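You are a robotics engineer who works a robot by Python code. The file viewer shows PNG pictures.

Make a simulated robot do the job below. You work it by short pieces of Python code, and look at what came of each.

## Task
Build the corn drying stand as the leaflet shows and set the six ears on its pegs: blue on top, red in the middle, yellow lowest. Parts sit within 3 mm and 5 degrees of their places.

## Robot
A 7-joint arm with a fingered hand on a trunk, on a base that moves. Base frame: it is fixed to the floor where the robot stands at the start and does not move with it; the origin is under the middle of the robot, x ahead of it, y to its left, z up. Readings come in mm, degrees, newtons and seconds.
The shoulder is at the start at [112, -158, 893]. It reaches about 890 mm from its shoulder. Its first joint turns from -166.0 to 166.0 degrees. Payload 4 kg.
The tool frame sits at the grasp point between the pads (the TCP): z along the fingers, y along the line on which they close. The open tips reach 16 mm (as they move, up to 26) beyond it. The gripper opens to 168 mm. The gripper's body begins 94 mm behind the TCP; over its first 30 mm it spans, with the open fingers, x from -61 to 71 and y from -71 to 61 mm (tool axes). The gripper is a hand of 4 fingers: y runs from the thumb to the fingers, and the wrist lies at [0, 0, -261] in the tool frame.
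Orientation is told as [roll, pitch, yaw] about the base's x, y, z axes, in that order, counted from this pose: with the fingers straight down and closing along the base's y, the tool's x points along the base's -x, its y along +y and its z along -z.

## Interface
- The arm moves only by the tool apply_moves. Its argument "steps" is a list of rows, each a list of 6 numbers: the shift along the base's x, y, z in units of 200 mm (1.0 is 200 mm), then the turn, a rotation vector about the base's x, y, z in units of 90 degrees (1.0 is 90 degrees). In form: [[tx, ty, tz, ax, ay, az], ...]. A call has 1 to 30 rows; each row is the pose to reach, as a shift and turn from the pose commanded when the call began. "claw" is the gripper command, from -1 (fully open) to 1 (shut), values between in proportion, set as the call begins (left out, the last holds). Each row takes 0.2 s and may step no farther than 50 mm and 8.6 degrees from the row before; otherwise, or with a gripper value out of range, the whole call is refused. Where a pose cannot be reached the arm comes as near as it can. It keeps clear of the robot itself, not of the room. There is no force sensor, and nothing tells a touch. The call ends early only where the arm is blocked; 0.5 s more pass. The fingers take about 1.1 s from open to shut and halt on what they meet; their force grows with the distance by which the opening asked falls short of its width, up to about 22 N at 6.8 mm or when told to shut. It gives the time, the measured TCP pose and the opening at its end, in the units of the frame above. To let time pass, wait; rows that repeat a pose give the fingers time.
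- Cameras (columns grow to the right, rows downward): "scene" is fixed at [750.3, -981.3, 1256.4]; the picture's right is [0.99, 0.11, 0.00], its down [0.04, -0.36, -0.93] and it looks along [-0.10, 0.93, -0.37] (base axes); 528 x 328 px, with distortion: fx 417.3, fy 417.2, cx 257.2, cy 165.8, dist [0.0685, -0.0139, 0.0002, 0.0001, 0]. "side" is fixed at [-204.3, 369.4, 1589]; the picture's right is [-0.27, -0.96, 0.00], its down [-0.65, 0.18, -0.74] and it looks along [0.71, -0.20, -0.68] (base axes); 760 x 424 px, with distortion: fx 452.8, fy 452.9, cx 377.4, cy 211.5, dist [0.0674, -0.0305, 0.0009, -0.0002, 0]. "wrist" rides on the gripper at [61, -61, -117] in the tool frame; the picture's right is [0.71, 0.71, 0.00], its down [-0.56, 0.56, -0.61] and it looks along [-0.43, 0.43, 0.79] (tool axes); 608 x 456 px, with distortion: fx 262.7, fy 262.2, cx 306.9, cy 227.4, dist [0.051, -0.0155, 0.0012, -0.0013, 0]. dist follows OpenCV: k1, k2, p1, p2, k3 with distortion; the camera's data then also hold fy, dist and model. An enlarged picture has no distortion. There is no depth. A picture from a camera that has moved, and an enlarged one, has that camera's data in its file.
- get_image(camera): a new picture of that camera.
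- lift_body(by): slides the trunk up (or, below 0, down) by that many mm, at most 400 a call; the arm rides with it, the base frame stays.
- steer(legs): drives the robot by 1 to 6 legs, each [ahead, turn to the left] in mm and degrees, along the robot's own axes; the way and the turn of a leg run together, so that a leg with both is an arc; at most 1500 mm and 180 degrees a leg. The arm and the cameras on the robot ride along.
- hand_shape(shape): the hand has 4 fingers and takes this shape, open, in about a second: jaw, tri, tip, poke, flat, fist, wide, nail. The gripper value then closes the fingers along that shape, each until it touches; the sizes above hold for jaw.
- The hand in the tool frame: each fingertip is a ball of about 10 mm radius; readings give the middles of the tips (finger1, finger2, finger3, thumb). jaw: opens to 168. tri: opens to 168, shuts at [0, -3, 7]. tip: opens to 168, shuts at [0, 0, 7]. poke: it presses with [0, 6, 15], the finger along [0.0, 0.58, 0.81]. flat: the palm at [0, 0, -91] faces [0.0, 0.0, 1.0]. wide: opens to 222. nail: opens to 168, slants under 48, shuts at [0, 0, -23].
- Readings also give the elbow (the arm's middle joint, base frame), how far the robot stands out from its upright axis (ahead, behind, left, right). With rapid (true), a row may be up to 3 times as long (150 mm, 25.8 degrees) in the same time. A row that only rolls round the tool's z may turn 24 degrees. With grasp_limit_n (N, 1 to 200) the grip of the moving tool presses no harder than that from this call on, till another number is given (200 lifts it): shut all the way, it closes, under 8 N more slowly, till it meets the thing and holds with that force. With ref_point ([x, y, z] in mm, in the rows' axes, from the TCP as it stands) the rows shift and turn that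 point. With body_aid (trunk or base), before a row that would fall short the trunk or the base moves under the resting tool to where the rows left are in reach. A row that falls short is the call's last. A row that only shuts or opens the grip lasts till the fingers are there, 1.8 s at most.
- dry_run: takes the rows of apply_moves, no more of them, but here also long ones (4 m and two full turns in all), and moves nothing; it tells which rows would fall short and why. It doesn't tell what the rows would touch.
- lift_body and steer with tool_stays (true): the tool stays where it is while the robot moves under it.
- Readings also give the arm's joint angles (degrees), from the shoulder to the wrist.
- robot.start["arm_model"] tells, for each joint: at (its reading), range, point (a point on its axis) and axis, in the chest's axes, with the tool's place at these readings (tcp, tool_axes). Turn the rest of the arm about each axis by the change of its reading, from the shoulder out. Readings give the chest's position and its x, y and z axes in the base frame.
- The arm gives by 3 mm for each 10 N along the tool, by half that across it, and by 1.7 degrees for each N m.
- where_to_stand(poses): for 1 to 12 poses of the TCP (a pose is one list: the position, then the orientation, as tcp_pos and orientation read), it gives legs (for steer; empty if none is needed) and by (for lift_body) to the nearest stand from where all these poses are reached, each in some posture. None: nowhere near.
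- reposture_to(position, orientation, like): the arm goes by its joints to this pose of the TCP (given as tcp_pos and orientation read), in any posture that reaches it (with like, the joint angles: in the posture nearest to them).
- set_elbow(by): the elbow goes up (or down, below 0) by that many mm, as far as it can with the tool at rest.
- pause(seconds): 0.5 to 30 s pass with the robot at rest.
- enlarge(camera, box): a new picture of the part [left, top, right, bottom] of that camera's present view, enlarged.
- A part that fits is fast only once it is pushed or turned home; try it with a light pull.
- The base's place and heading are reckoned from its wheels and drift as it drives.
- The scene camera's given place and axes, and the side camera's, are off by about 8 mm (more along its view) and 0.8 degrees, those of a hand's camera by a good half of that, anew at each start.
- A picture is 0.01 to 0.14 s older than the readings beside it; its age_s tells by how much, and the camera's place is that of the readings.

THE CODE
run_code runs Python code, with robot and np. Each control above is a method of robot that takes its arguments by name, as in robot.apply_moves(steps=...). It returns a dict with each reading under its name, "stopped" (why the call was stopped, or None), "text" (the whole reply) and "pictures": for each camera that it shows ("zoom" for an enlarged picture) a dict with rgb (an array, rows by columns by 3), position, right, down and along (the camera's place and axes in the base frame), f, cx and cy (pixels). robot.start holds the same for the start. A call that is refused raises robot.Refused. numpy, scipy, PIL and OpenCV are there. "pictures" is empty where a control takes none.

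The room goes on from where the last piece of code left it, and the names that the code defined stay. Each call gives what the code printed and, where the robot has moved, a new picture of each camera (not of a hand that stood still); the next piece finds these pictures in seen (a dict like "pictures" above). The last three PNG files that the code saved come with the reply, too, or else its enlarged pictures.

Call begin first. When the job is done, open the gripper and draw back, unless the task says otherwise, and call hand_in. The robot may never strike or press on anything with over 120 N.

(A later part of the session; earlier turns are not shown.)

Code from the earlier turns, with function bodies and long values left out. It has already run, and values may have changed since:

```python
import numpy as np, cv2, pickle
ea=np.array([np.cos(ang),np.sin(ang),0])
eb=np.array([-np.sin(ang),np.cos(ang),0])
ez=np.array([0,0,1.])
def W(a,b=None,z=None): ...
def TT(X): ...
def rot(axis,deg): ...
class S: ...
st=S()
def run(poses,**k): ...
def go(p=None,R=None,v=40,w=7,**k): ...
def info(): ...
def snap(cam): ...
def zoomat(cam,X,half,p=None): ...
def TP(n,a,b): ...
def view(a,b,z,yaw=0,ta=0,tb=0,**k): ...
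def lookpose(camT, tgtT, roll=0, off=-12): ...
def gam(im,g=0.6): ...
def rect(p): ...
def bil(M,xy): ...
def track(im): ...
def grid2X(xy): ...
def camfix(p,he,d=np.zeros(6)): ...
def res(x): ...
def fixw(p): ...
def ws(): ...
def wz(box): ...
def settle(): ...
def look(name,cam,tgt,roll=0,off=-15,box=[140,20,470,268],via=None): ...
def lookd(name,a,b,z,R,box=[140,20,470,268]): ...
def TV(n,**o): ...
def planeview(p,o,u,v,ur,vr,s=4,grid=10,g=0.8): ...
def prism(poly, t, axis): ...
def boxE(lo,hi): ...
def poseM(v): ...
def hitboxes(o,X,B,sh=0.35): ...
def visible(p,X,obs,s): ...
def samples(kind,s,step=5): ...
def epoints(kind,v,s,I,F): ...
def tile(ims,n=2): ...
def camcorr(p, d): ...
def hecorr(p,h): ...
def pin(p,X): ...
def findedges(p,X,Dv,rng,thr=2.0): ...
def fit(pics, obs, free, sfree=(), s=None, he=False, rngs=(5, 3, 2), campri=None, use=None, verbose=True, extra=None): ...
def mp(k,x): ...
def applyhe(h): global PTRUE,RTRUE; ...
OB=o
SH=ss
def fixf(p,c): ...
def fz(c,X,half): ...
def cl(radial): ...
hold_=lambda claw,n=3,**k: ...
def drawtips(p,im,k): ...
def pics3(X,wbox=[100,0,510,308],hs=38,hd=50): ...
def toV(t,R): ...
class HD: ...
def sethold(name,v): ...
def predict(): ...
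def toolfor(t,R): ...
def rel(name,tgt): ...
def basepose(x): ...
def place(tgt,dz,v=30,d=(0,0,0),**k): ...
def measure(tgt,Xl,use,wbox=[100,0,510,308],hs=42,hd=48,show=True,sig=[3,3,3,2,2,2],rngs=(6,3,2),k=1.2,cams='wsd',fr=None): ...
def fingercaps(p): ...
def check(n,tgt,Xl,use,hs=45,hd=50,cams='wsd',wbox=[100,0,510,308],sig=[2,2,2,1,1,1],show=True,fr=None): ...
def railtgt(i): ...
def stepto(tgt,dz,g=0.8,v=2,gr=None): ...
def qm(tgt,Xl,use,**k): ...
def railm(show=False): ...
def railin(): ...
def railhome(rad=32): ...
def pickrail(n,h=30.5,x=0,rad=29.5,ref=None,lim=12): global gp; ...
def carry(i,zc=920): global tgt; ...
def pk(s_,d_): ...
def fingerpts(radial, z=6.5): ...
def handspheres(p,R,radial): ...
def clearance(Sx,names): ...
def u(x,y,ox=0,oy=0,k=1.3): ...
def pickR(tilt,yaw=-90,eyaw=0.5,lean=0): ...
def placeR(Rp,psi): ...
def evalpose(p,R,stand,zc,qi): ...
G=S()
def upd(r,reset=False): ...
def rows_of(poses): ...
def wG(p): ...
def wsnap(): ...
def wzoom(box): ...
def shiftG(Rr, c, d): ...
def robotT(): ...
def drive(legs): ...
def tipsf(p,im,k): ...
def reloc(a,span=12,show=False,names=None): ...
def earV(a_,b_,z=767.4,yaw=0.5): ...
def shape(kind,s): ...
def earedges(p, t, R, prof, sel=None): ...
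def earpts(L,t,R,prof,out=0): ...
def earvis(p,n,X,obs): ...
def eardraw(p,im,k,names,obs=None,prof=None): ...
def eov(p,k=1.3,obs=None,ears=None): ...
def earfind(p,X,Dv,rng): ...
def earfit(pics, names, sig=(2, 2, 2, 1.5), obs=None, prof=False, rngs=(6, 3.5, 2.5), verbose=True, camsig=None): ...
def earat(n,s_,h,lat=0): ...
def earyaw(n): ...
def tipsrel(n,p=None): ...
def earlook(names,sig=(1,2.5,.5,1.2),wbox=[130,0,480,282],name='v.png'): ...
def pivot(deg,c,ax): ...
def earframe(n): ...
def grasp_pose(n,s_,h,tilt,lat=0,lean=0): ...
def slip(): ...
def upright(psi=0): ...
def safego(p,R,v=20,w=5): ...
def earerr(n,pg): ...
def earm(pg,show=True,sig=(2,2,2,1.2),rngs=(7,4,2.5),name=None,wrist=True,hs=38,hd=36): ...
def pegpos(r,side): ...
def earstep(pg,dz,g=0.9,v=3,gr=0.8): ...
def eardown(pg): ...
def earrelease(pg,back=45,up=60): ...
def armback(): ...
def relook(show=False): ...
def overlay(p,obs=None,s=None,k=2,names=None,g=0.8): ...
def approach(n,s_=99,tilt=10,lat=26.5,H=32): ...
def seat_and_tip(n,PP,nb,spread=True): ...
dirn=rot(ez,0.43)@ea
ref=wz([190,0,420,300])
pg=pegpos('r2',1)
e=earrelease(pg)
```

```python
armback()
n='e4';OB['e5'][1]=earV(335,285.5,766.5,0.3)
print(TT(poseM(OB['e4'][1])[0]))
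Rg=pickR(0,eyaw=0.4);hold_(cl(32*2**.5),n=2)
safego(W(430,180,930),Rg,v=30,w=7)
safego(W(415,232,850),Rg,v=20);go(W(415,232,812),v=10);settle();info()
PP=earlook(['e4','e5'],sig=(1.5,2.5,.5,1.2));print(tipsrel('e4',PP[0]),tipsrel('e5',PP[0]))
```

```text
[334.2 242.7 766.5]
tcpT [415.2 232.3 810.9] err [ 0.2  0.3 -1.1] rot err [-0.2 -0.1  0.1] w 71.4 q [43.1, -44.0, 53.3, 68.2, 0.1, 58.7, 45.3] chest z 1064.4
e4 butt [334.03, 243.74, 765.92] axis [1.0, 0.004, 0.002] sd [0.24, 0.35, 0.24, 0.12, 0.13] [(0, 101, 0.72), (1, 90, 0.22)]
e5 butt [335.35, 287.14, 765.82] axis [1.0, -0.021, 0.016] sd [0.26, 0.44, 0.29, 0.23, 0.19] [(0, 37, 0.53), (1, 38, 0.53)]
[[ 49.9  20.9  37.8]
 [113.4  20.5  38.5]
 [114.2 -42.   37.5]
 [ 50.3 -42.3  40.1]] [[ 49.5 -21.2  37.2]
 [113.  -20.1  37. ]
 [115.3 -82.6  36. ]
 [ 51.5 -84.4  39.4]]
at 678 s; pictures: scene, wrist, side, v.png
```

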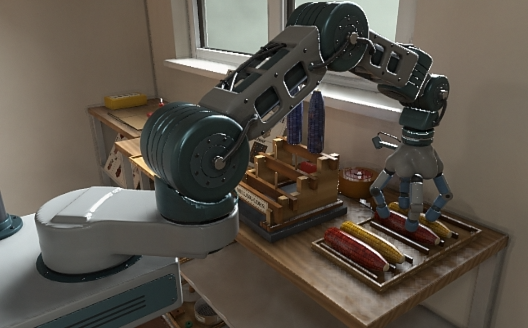

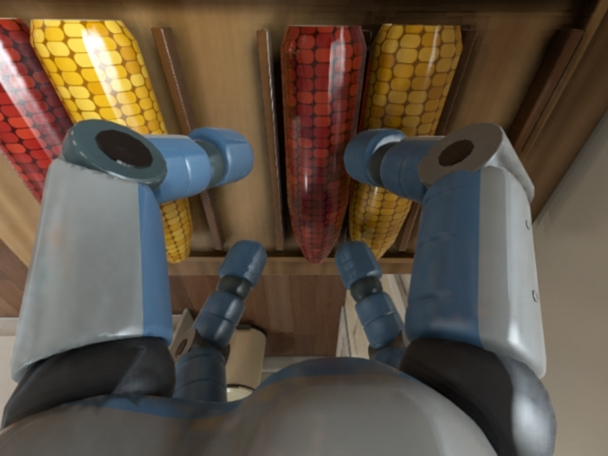

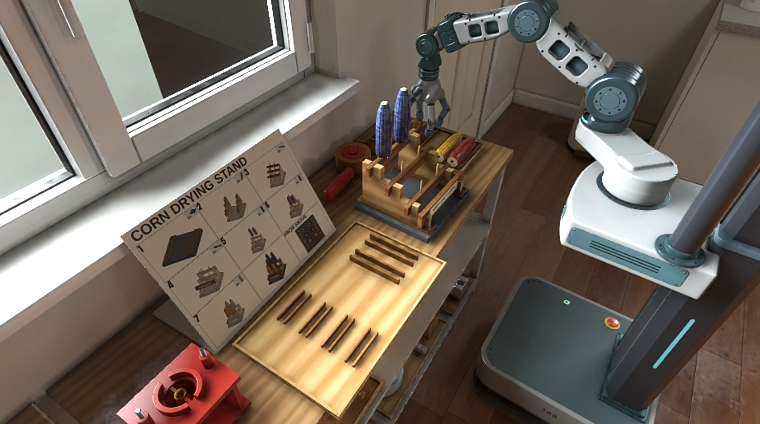

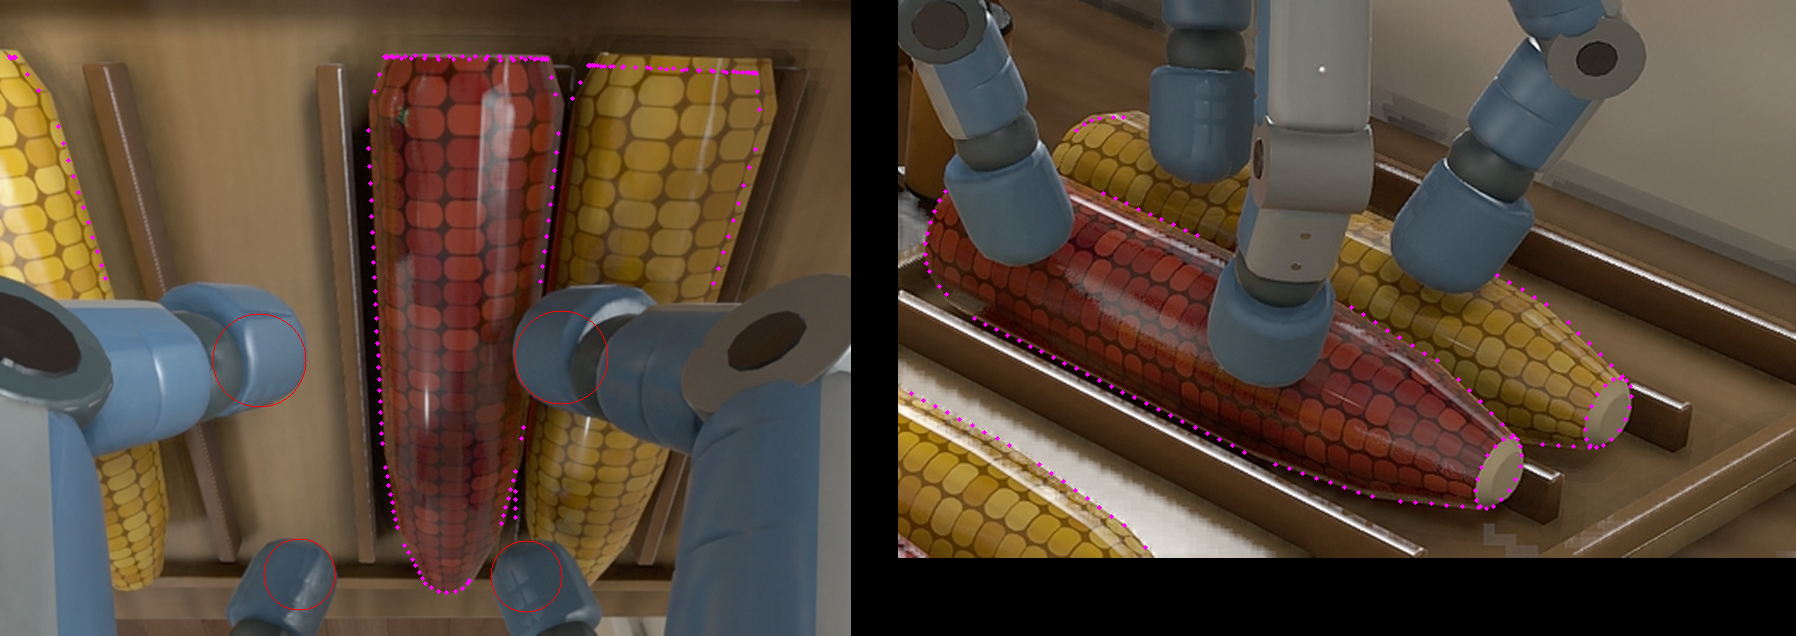

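```python
p0=st.cp.copy()-ez*14.5-ea*6
go(p0,v=4);settle()
go(p0-eb*8.5,v=2);settle();a1=ws()
go(p0-eb*1-ez*2,v=3);go(p0+eb*7.5-ez*2,v=2);settle()
go(p0-eb*0.5-ez*2,v=3);settle()
OB['e4'][1]=earV(334,236,766,0.3);OB['e5'][1]=earV(333.5,293.5,766,0.3)
PP=earlook(['e4','e5'],sig=(1.5,3,.5,1.2));print(tipsrel('e4',PP[0]),tipsrel('e5',PP[0]));info()
```

```text
e4 butt [334.02, 236.73, 765.21] axis [1.0, 0.01, 0.001] sd [0.29, 0.38, 0.28, 0.17, 0.21] [(0, 81, 0.74), (1, 70, 0.61)]
e5 butt [333.42, 294.48, 766.21] axis [1.0, -0.012, -0.001] sd [0.28, 0.42, 0.3, 0.19, 0.21] [(0, 52, 1.06), (1, 51, 0.57)]
[[ 41.8  25.5  22.6]
 [105.8  24.6  23.6]
 [106.2 -37.7  22.1]
 [ 42.3 -37.6  24.6]] [[ 42.5 -31.3  21.7]
 [106.5 -30.9  22.8]
 [108.3 -93.1  21.3]
 [ 44.4 -94.4  23.6]]
tcpT [408.9 230.6 794.8] err [-0.1 -0.9 -0.7] rot err [-0.3 -0.1  0.2] w 71.6 q [43.8, -45.6, 55.2, 68.0, 0.1, 57.0, 46.2] chest z 1064.3
at 687 s; pictures: scene, wrist, side, v.png
```

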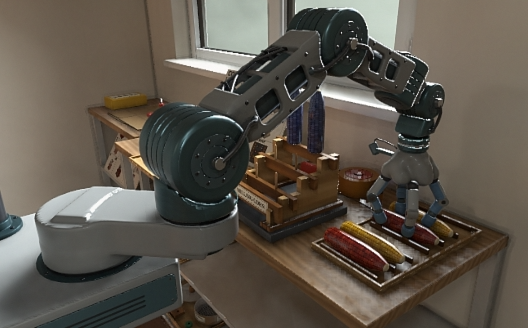

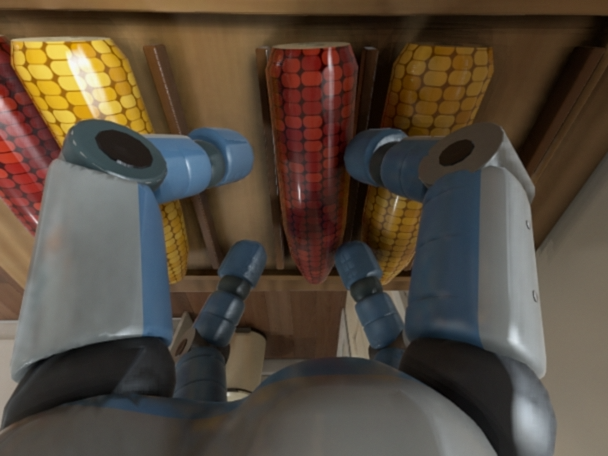

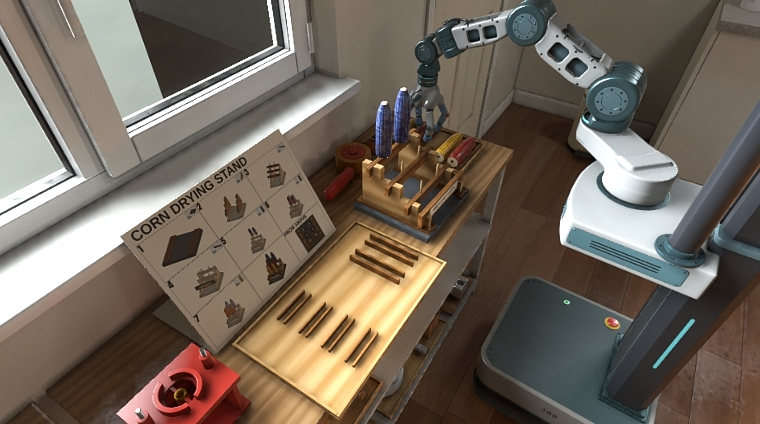

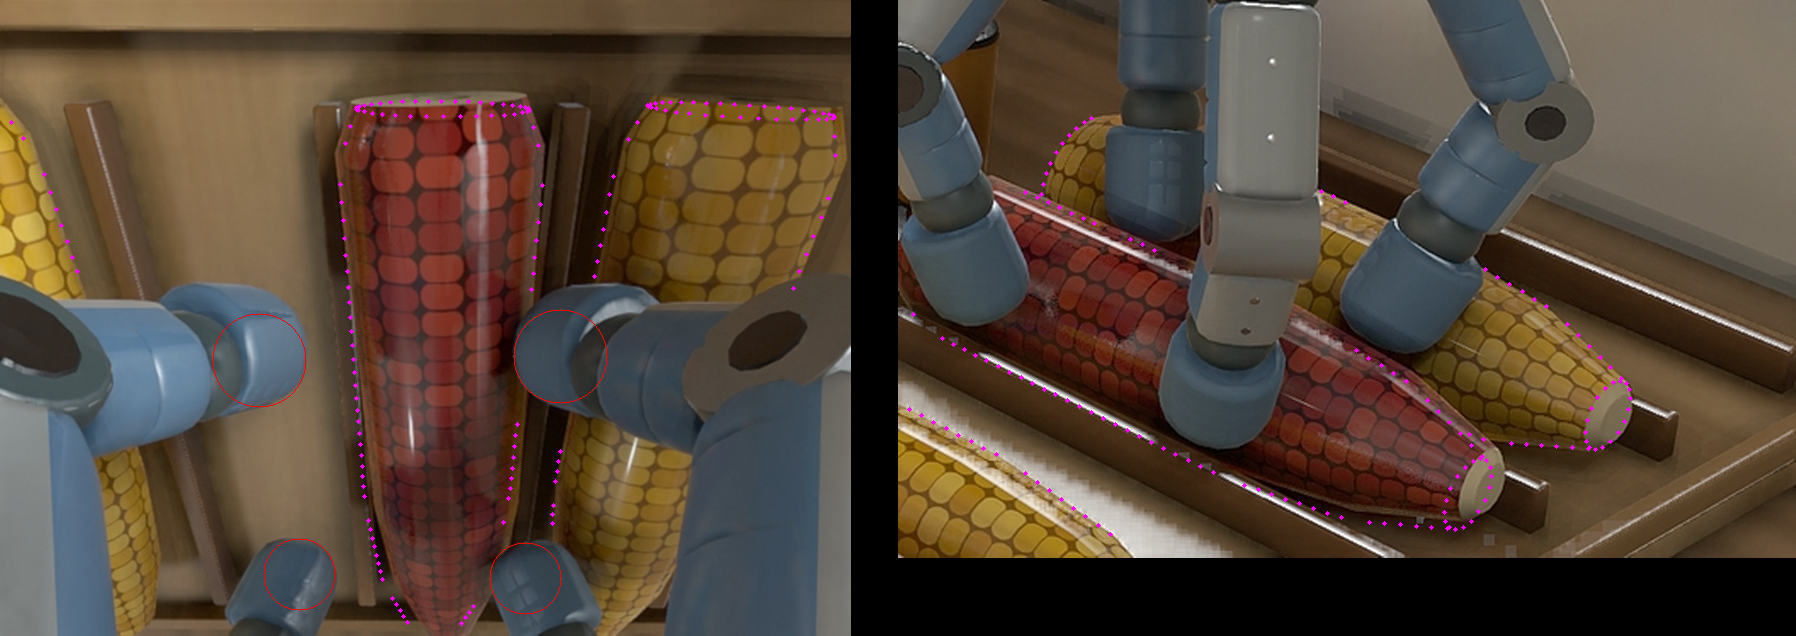

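```python
go(st.cp+ez*12,v=6)
OB['e4'][1]=earV(334,236.3,766,1.8)
Rg=pickR(10,eyaw=0.8);go(earat(n,99,36),Rg,v=6,w=3,claw=cl(26.5*2**.5));settle()
PP=earlook(['e4','e5'],sig=(1.5,2.5,.5,2));print(tipsrel('e4',PP[0]),tipsrel('e5',PP[0]));info()
```

```text
e4 butt [334.0, 236.89, 766.17] axis [0.999, 0.04, -0.002] sd [0.26, 0.36, 0.24, 0.14, 0.15] [(0, 60, 0.66), (1, 82, 0.52)]
e5 butt [332.5, 295.33, 766.28] axis [1.0, -0.009, -0.009] sd [0.41, 0.41, 0.3, 0.28, 0.27] [(0, 38, 0.65), (1, 32, 0.4)]
[[ 73.   26.   32.9]
 [124.3  24.9  24. ]
 [122.1 -26.2  24.6]
 [ 71.1 -26.1  33.9]] [[ 73.4 -28.8  33.4]
 [124.7 -27.5  24.7]
 [125.1 -78.7  25.4]
 [ 74.  -81.   34.3]]
tcpT [433.2 240.2 800.9] err [ 0.3  0.8 -1.1] rot err [-0.   0.1  0.1] w 52.7 q [42.9, -33.6, 58.6, 61.7, -20.1, 60.1, 52.3] chest z 1064.3
at 690 s; pictures: scene, wrist, side, v.png
```

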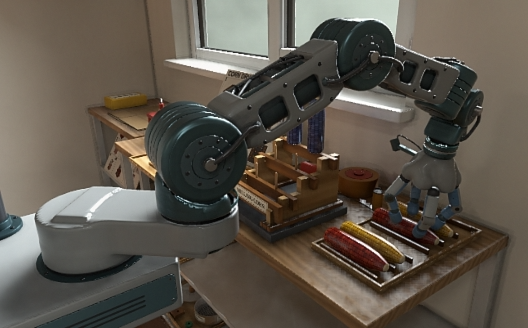

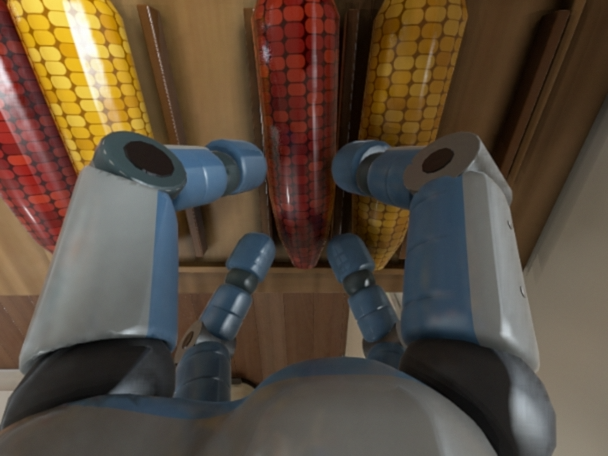

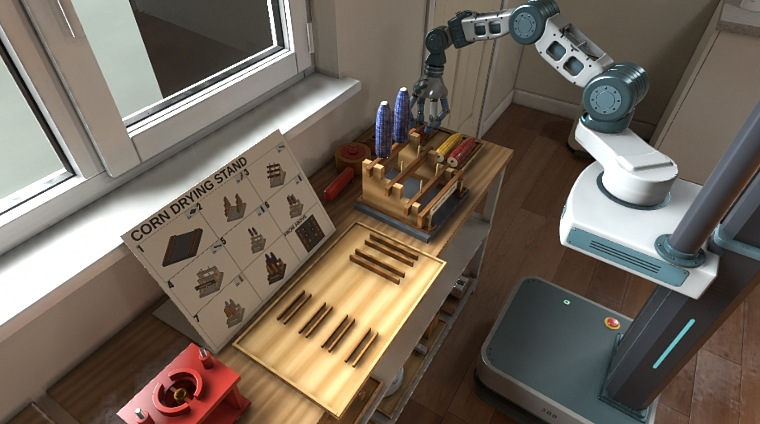

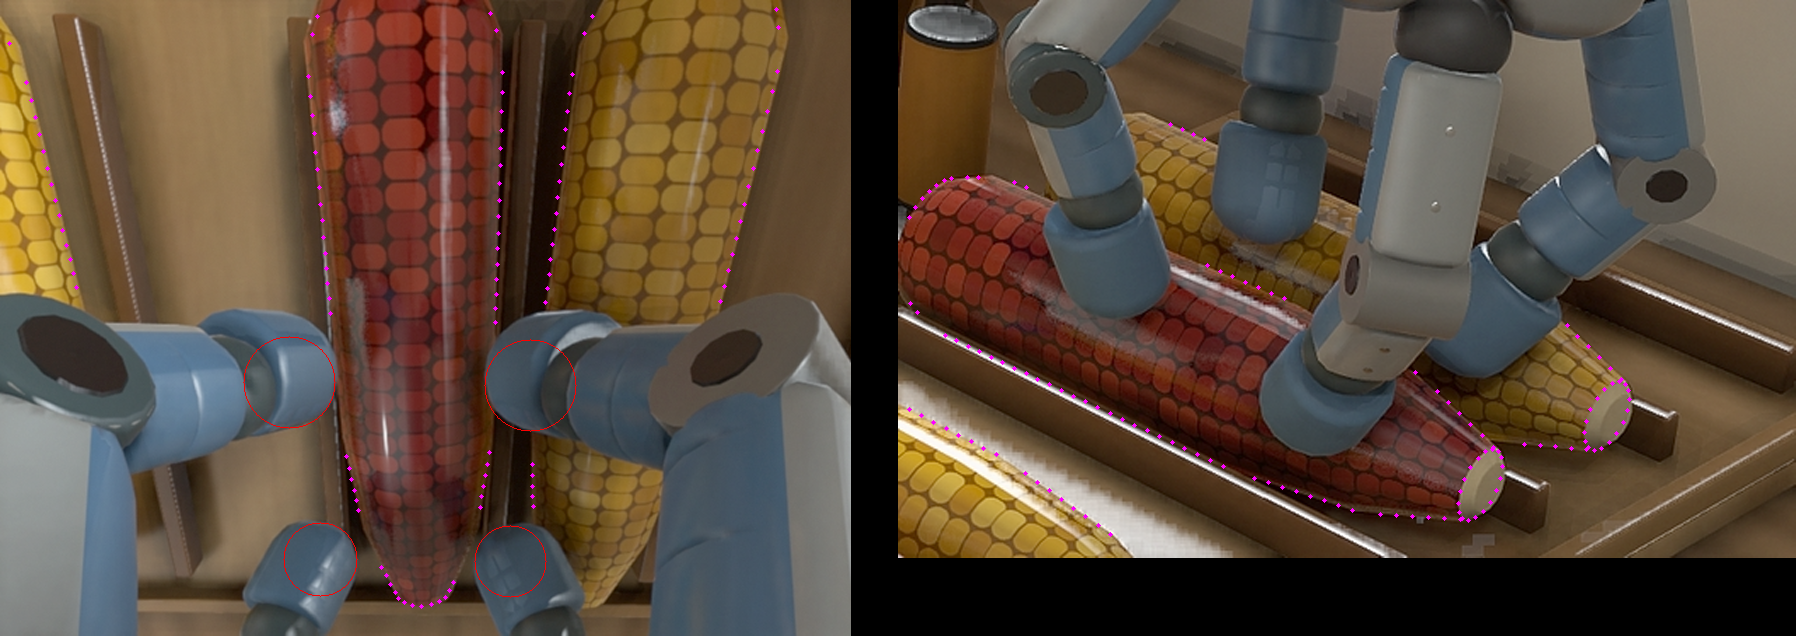

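```python
hold_(cl(27.5*2**.5),n=2)
PP[0]['tp']=PP[0]['tp']+eb*0.8
tr=seat_and_tip(n,PP,['e5'],spread=False);info()
t_,F=earframe(n);print(TT(t_),np.degrees(np.arcsin(F[2,0])),earyaw(n))
```

```text
lag [-0.4  0.7  1.2]
[[ 71.2  27.5  15.2]
 [125.7  25.9   5.8]
 [123.3 -27.5   6.5]
 [ 69.6 -27.4  16. ]]
lag [-0.9  1.   1.6]
[[ 73.7  23.3  16.9]
 [121.4  24.6   7.3]
 [119.2 -24.3   8.1]
 [ 73.7 -22.3  15.6]]
e4 butt [330.67, 237.76, 764.23] axis [0.99, 0.032, 0.138] sd [0.34, 0.45, 0.32, 0.14, 0.14] [(0, 44, 0.31), (1, 78, 0.31)]
[[ 75.7  22.6  16.9]
 [123.3  24.3   7.1]
 [121.5 -24.6   7.9]
 [ 76.  -23.   15.7]] 50.8
tcpT [428.3 239.6 795.4] err [1.4 0.1 0.9] rot err [-0.2  0.5  0.2] w 50.8 q [43.9, -41.5, 57.3, 64.0, -5.0, 58.8, 45.8] chest z 1063.5
[330.7 237.8 764.2] 7.91712424590628 1.8352531464659112
at 699 s; pictures: scene, wrist, side, v.png
```

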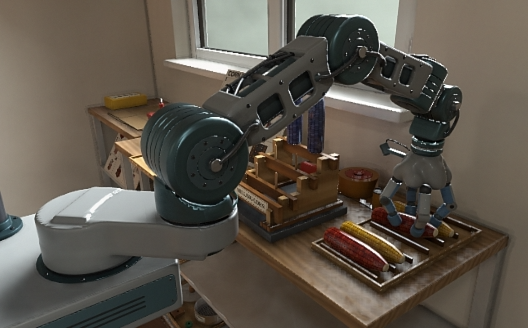

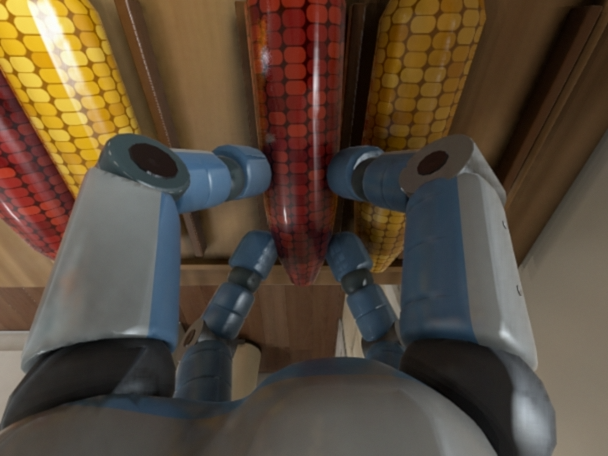

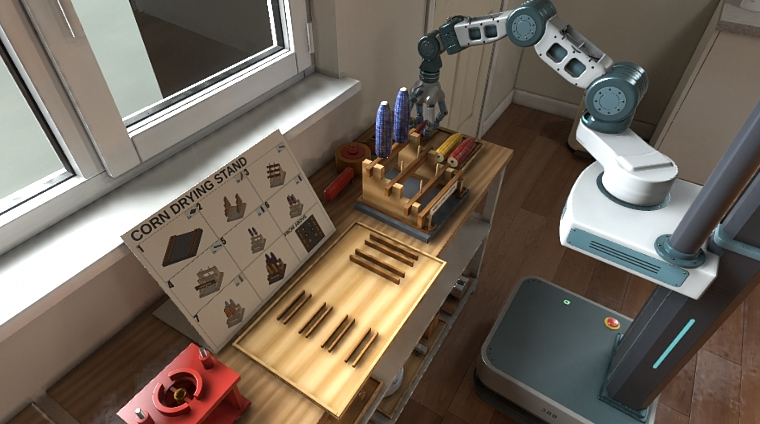

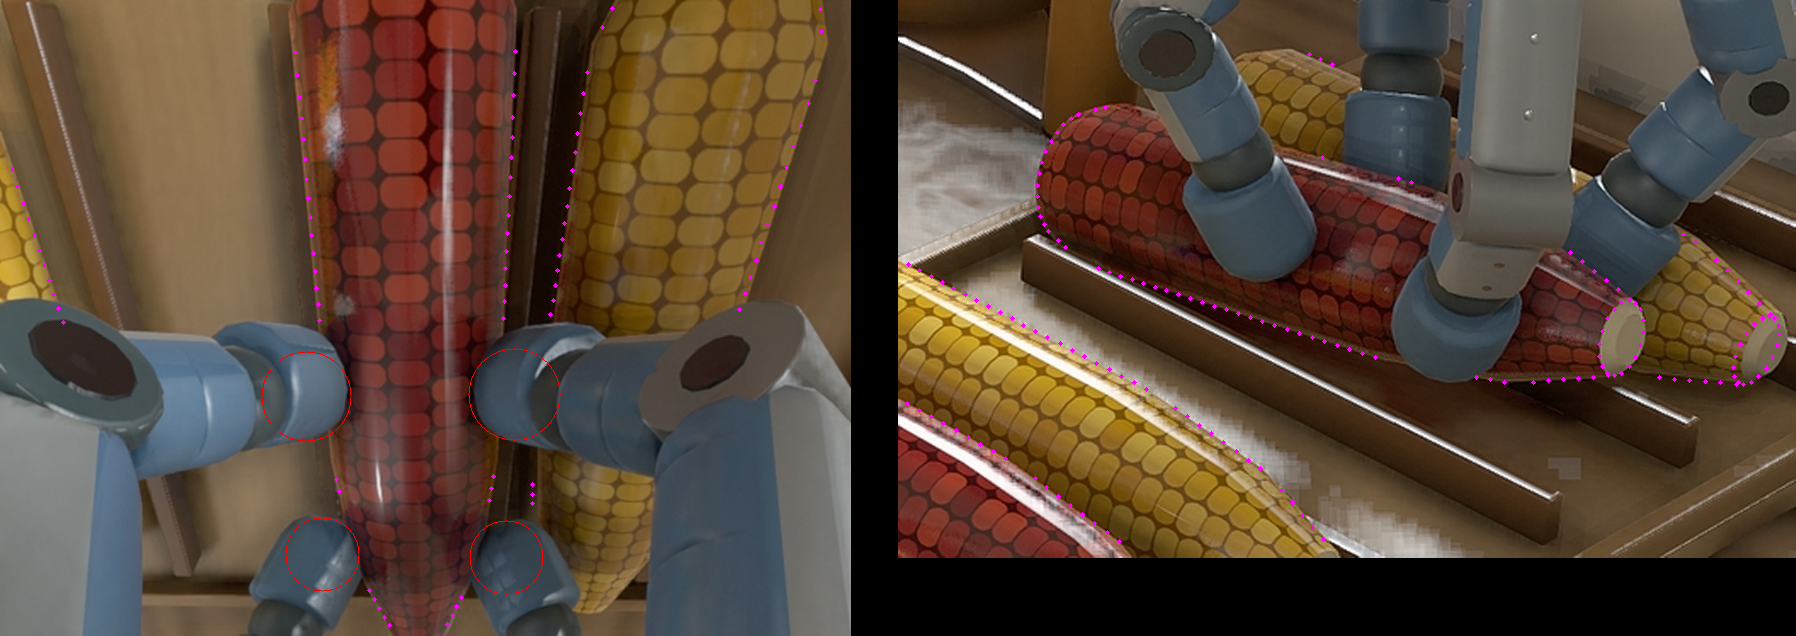

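```python
def estate(n):
    t_,F=earframe(n);r=(TT(t_),np.degrees(np.arcsin(F[2,0])),earyaw(n));print('state',r);return r
def drag(n,at=403.5):
    t_,F=earframe(n);dy=0.43-earyaw(n)
    if abs(dy)>0.6: go(*pivot(dy,t_+F@[10,0,0],ez),v=3,w=1);predict()
    for frac in (0.45,1):
        d=(at-TT(earframe(n)[0])[0])*frac
        safego(st.cp+dirn*d,st.cR,v=4);predict()
        PP=earlook([n],sig=(2,1.5,2,2));sethold(n,OB[n][1]);tr=tipsrel(n,PP[0]);r=estate(n)
        assert r[1]>6.8 and tr[1:3,2].mean()<9.5,tr
    print(tr);info();return r
def restrim(n):
    t_,F=earframe(n);d=estate(n)[1]-5.6;go(*pivot(d,t_+F@[10,0,-21],eb),v=2,w=1);settle();predict()
    hold_(cl(31.8*2**.5),n=4);settle()
    PP=earlook([n],sig=(2,2,2,2));print(tipsrel(n,PP[0]));estate(n);return PP
r=drag(n)
```

```text
e4 butt [362.42, 239.19, 763.09] axis [0.99, 0.002, 0.143] sd [0.36, 0.49, 0.34, 0.15, 0.15] [(0, 42, 0.41), (1, 76, 0.3)]
state (array([362.4, 239.2, 763.1]), np.float64(8.215327880306683), np.float64(0.13666026359357616))
e4 butt [403.59, 238.96, 763.94] axis [0.991, 0.006, 0.134] sd [0.29, 0.45, 0.3, 0.13, 0.12] [(0, 43, 0.18), (1, 79, 0.24)]
state (array([403.6, 239. , 763.9]), np.float64(7.728151921359599), np.float64(0.3722761386236957))
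[[ 75.3  22.4  16.8]
 [122.8  23.3   7.7]
 [121.  -24.9   7.8]
 [ 75.5 -23.1  15.4]]
tcpT [501.2 238.  794.6] err [0.4 0.  0.1] rot err [-0.1  0.5  0.1] w 49.9 q [45.3, -34.8, 59.2, 60.4, -5.4, 60.7, 39.8] chest z 1063.5
at 707 s; pictures: scene, wrist, side, v.png
```

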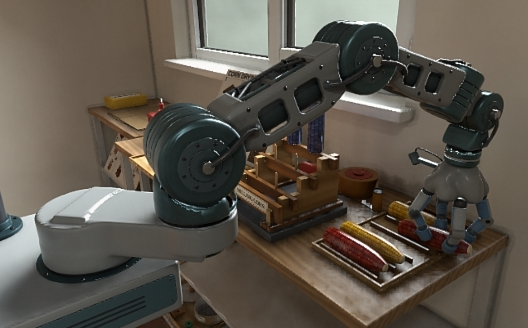

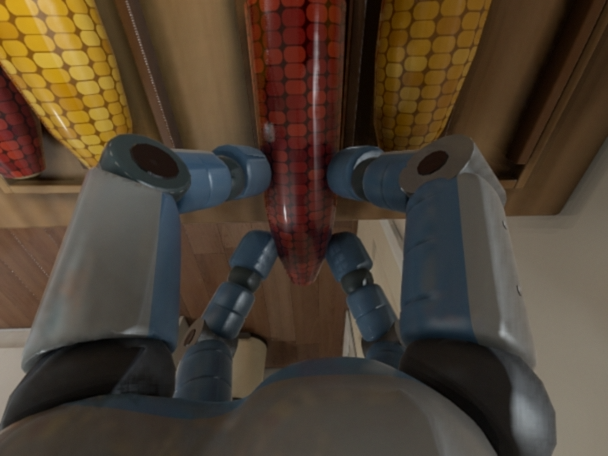

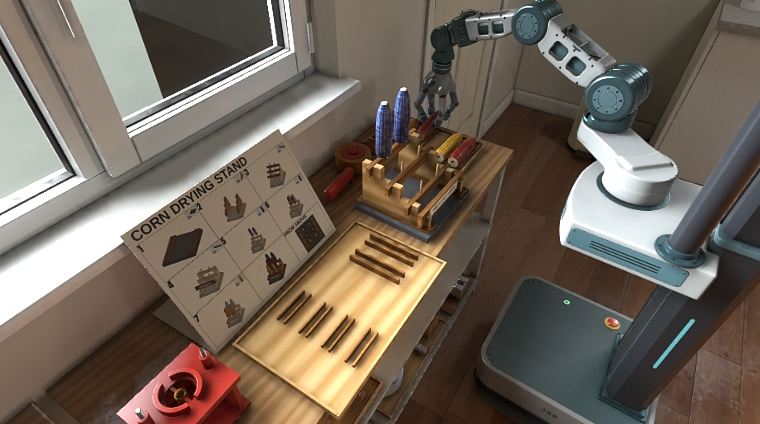

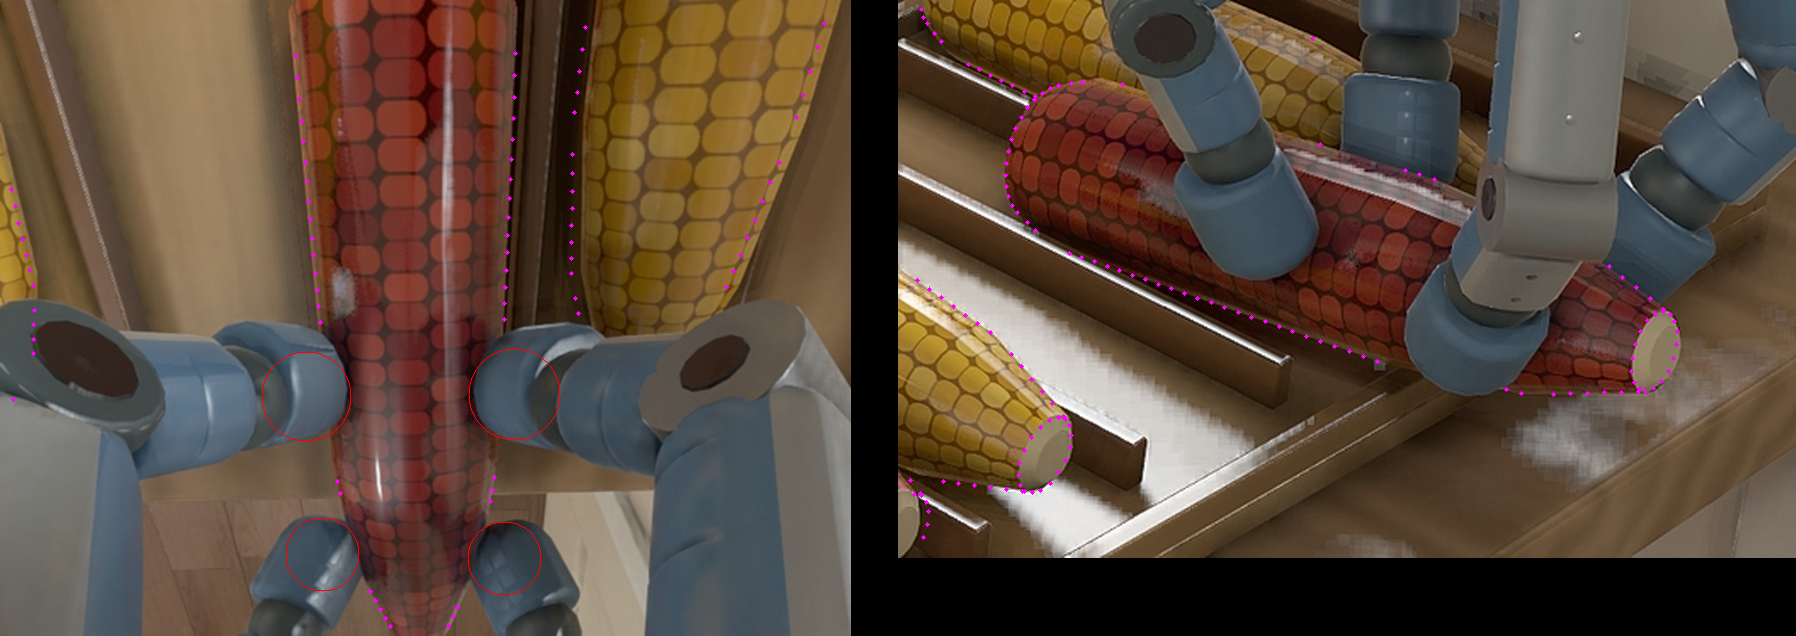

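```python
def deep(n,PP):
    lag=PP[0]['tp']-st.cp;p_,R_=grasp_pose(n,94.5,0.3,1.5);go(p_-lag*0.8,R_,v=2.5,w=2);settle()
    PP=earlook([n],sig=(1,1,1,1));tr=tipsrel(n,PP[0]);print(tr);info();return tr
PP=restrim(n);assert 4.6<estate(n)[1]<6.3
tr=deep(n,PP)
```

```text
state (array([403.6, 239. , 763.9]), np.float64(7.728151921359599), np.float64(0.3722761386236957))
e4 butt [404.56, 238.33, 764.87] axis [0.995, 0.012, 0.095] sd [0.29, 0.43, 0.29, 0.11, 0.13] [(0, 64, 0.36), (1, 82, 0.28)]
[[ 68.4  31.9  14.5]
 [131.   30.7   5.7]
 [130.1 -33.5   3.6]
 [ 67.1 -31.   15.7]]
state (array([404.6, 238.3, 764.9]), np.float64(5.434037473442695), np.float64(0.6934984982118692))
state (array([404.6, 238.3, 764.9]), np.float64(5.434037473442695), np.float64(0.6934984982118692))
e4 butt [404.74, 238.16, 764.89] axis [0.995, 0.011, 0.096] sd [0.27, 0.4, 0.27, 0.11, 0.14] [(0, 58, 0.29), (1, 74, 0.25)]
[[ 64.1  31.5   2.5]
 [125.6  33.    0.9]
 [126.5 -31.2  -1.1]
 [ 62.3 -30.1   2.2]]
tcpT [498.9 239.7 781.9] err [0.9 0.9 0.7] rot err [-0.1  0.   0.1] w 71.2 q [44.6, -39.5, 59.7, 61.8, 7.2, 58.1, 33.0] chest z 1059.3
at 714 s; pictures: scene, wrist, side, v.png
```

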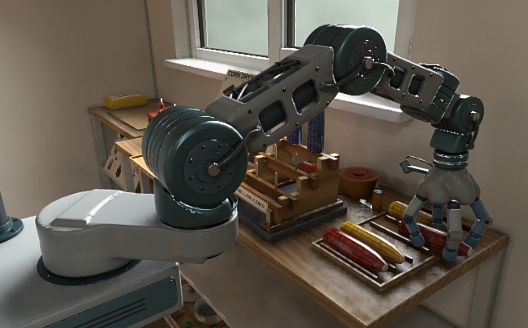

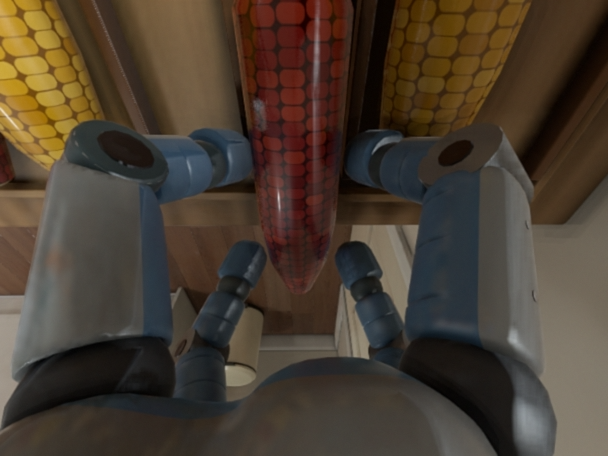

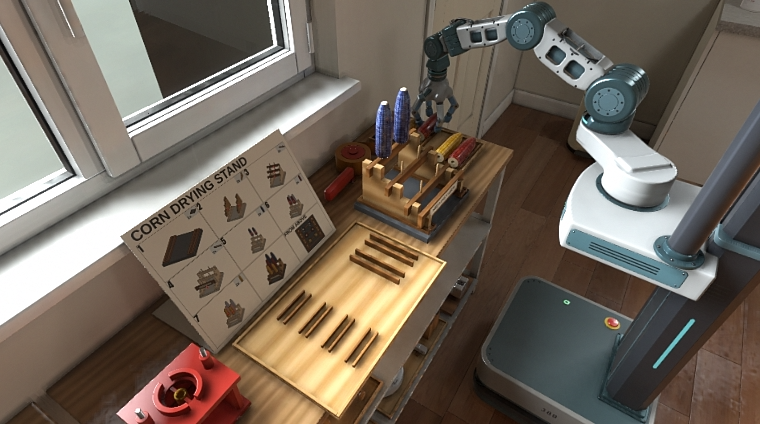

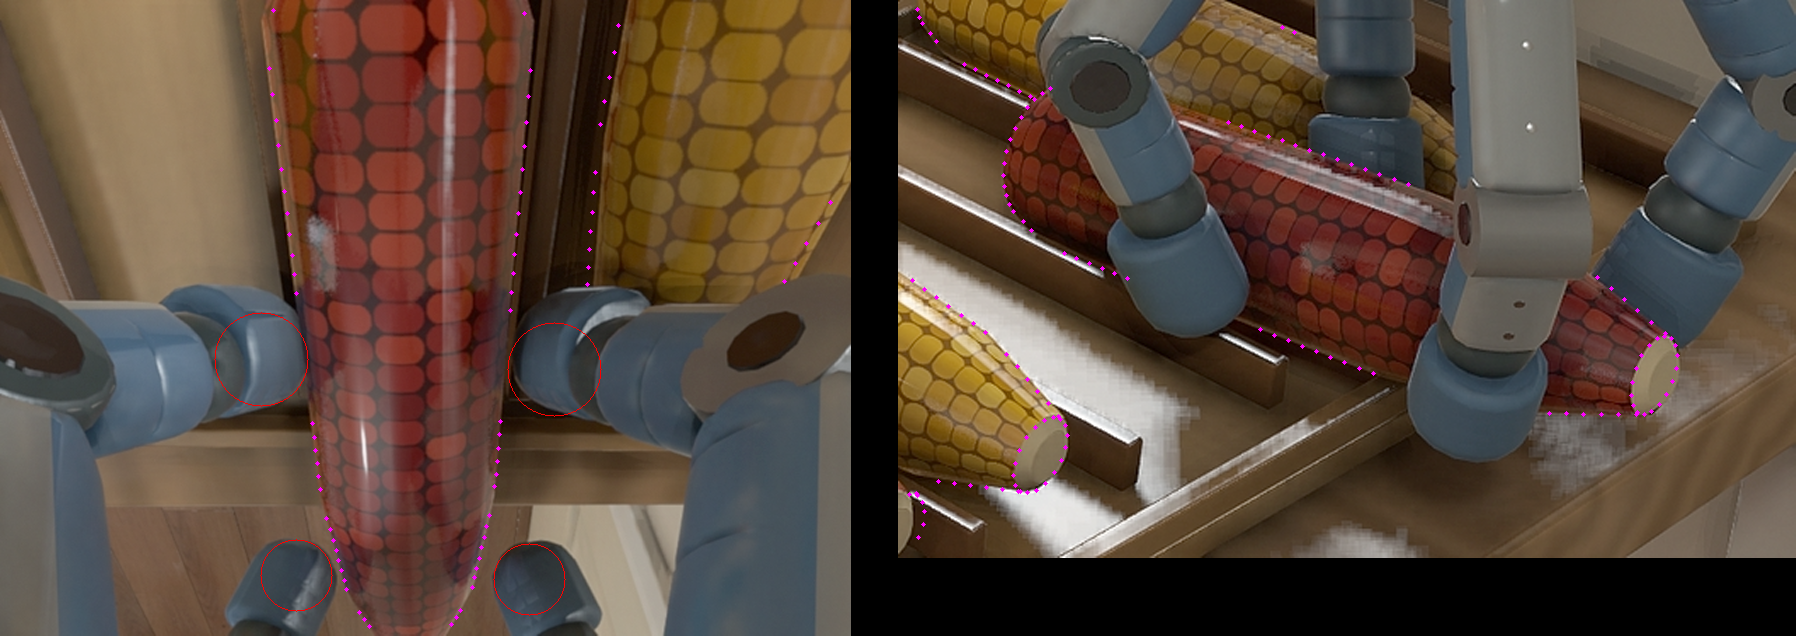

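```python
def closelift(n):
    global ref
    hold_(1,n=8,grasp_limit_n=16);settle();sethold(n,OB[n][1])
    go(st.cp+[0,0,8],v=2.5);settle();predict();pr=TT(poseM(OB[n][1])[0]);print('pred',pr)
    PP=earlook([n],sig=(2,2,3,2.5));tr=tipsrel(n,PP[0]);print(tr);info();sethold(n,OB[n][1])
    assert abs(estate(n)[0][2]-pr[2])<2.5 and tr[:,2].max()<4,tr
    ref=wz([190,0,420,300])
    go(st.cp+[0,0,35],v=8);settle()
go(st.cp-ez*1.0-eb*0.6,v=1);settle()
closelift(n)
safego(W(450,200,880),st.cR,v=20);slip()
for r_,s_ in(('r3',-1),('r3',1),('r0',-1),('r0',1)):
    pg=pegpos(r_,s_);pT,RTl=toolfor(pg,upright());print(TT(pg),TT(pT),robot.where_to_stand(poses=[list(G.R.T@(pT-G.t))+[0,0,0]])['text'][:0] if False else '')
```

```text
pred [404.7 238.2 772.9]
e4 butt [404.24, 237.73, 772.52] axis [0.995, 0.015, 0.099] sd [0.36, 0.54, 0.35, 0.18, 0.15] [(0, 36, 0.61), (1, 74, 0.3)]
[[ 69.1  26.5   1.3]
 [119.6  23.9   0.2]
 [118.6 -24.4  -0.6]
 [ 67.5 -26.9   2.5]]
tcpT [498.  238.1 789.7] err [-0.1 -0.1  1.5] rot err [-0.1  0.   0.1] w 59.6 q [44.8, -39.7, 58.6, 62.5, 7.5, 58.5, 32.9] chest z 1059.3
state (array([404.2, 237.7, 772.5]), np.float64(5.705485529119084), np.float64(0.8916509028101143))
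slip px [(0, -1, 0.86), (0, -1, 0.86)] w 58.6
[ 92.4 121.6 860.5] [ 93.4 115.3 955.4] 
[176.4 120.3 860.5] [177.4 114.  955.4] 
[ 91.7  61.6 825.5] [ 92.6  55.4 920.4] 
[175.7  60.4 825.4] [176.6  54.1 920.3]
at 724 s; pictures: scene, wrist, side, v.png
```

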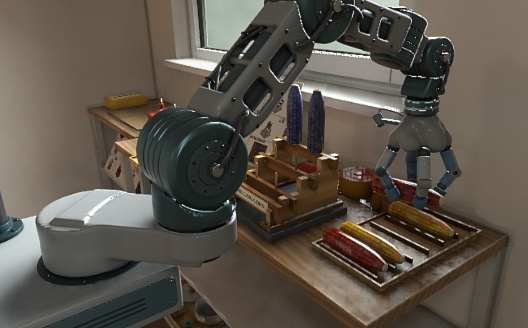

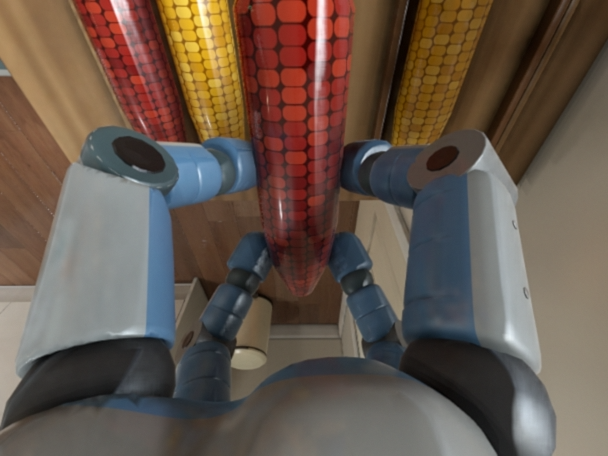

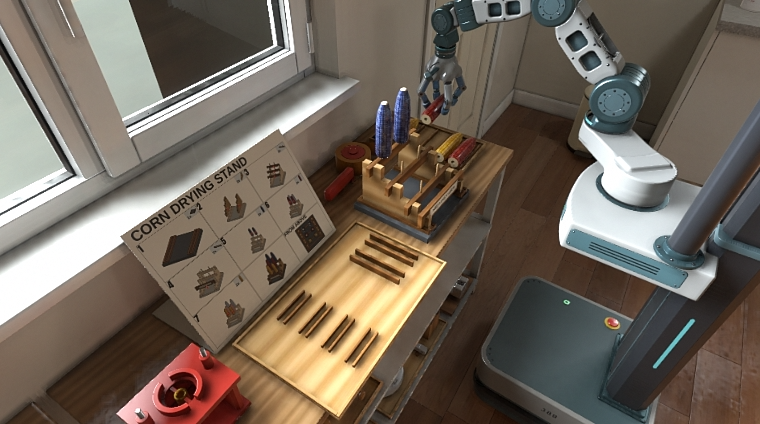

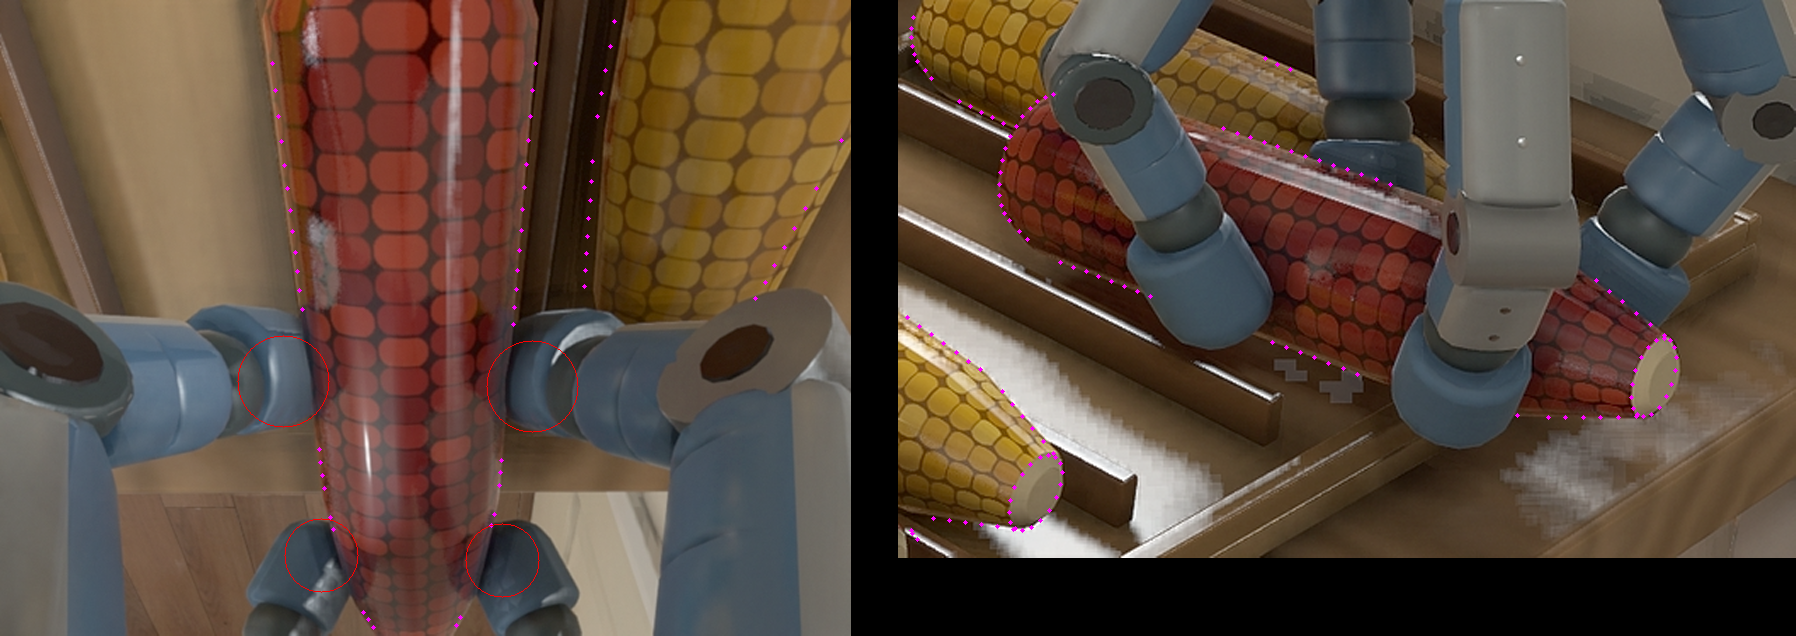

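```python
drive([[-60,0]]);predict();info();slip()
print(SH)
for k in ['sg','r0','r3','r2','wA','wB']:
    t,R=poseM(OB[k][1]);print(k,OB[k][0] if isinstance(OB[k][0],str) else type(OB[k][0]),TT(t))
```

```text
robot [ 309.2 -505.6   90. ] [709.0, 255.0, 267.0, 267.0]
tcpT [451.4 140.1 881. ] err [0. 0. 0.] rot err [0. 0. 0.] w 58.6 q [47.3, -48.6, 40.5, 75.7, 8.8, 63.7, 37.7] chest z 1059.7
slip px [(0, -1, 0.87), (0, -1, 0.77)] w 58.6
{'wL': np.float64(205.81348637460226), 'wT': np.float64(16.098836805605725), 'n0': np.float64(15.662678209777903), 'n1': np.float64(57.781490551686545), 'n2': np.float64(117.80307140443195), 'n3': np.float64(177.88496007251683), 'nw': np.float64(13.64319546218233), 'nd': np.float64(14.527768564545616), 's1': np.float64(33.05708591816507), 's2': np.float64(88.03510719867258), 's3': np.float64(148.16841185794144), 'h0': np.float64(44.56509178916788), 'h1': np.float64(64.55538380601882), 'h2': np.float64(99.61709928757027), 'h3': np.float64(134.72378000350338), 'rL': np.float64(230.25138596949677), 'rT': np.float64(11.437755180061561), 'rH': np.float64(27.52587609120875), 'sH': np.float64(41.59384856208988), 'rn': np.float64(90.29942037755505), 'rnw': np.float64(17.492464714545648), 'rnd': np.float64(13.587240563558327), 'snd': np.float64(13.687826651031575), 'pa': 42, 'pH': 41.4, 'bW': np.float64(238.771527306218), 'bD': np.float64(234.2070139221994), 'bH': np.float64(20.5934619537831), 'sa': np.float64(90.21650422323532), 'sw': np.float64(17.122961321574234), 'sl': np.float64(207.7973041076957), 'fw': np.float64(11.403169767128679), 'fe': np.float64(11.59964652390353), 'fH': np.float64(10.14164391388961)}
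sg sign [132.8  18.1 777.5]
r0 rail [133.1  60.6 797.6]
r3 rail [133.9 120.5 832.7]
r2 rail [135.3 180.2 867.7]
wA wall [224.3 104.2 760.4]
wB wall [ 44.  106.8 760.5]
at 726 s; pictures: scene, wrist, side, 1082_zoom.png
```

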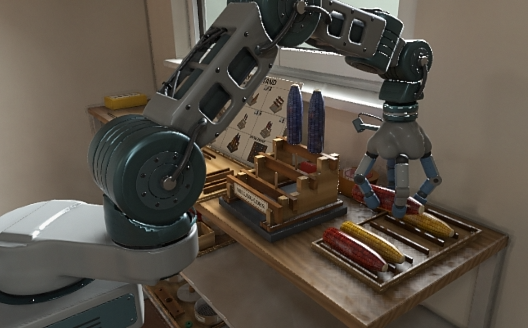

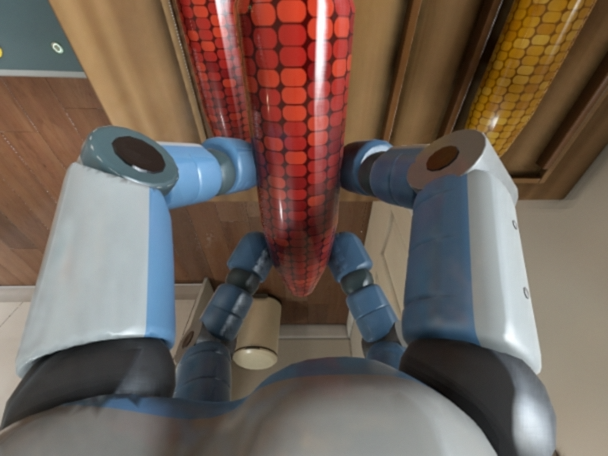

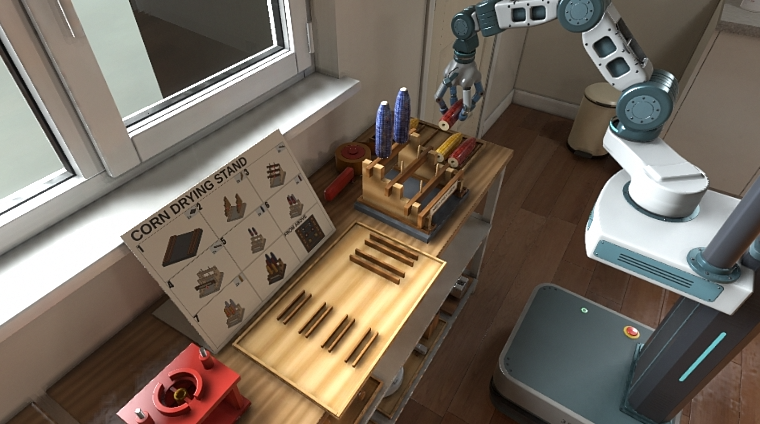

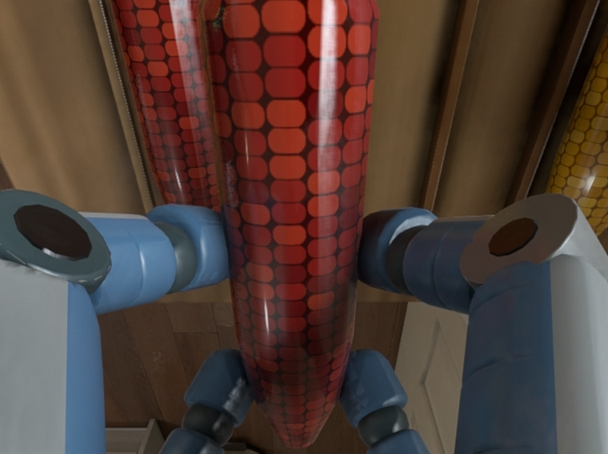

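```python
def bring(pg,fwd=18,H=65):
    Ru=upright();pT,RTl=toolfor(pg+[0,0,H],Ru);T=TT(pT)
    safego(W(420,90,930),rot(ea,-90)@RTl,v=20,w=6)
    safego(W(395,min(T[1]-fwd,90),990),rot(ea,-45)@RTl,v=20,w=5)
    safego(W(370,T[1]-fwd,T[2]+5),RTl,v=20,w=5);slip()
    safego(W(T[0],T[1]-fwd,T[2]+5),RTl,v=15)
    safego(pT-ez*5,RTl,v=6);info()
    return earm(pg)
pg=pegpos('r3',-1);e=bring(pg)
```

```text
slip px [(-1, -2, 0.75), (-1, -1, 0.94)] w 58.8
tcpT [  93.3  115.  1015.2] err [-0.2 -0.3 -0.2] rot err [ 0.1 -0.1  0.2] w 58.7 q [56.3, -126.4, 54.3, 88.1, 76.2, -14.6, 5.3] chest z 1057.8
e4 butt [93.98, 118.86, 918.03] axis [-0.0, -0.003, 1.0] sd [0.21, 0.14, 0.2, 0.13, 0.15] [(0, 52, 0.82), (1, 62, 0.47), (2, 46, 0.27)]
ERR a,b,z,tilt_a,tilt_b [1.56, -2.74, 57.49, -0.03, -0.19]
at 744 s; pictures: scene, wrist, side, v.png
```

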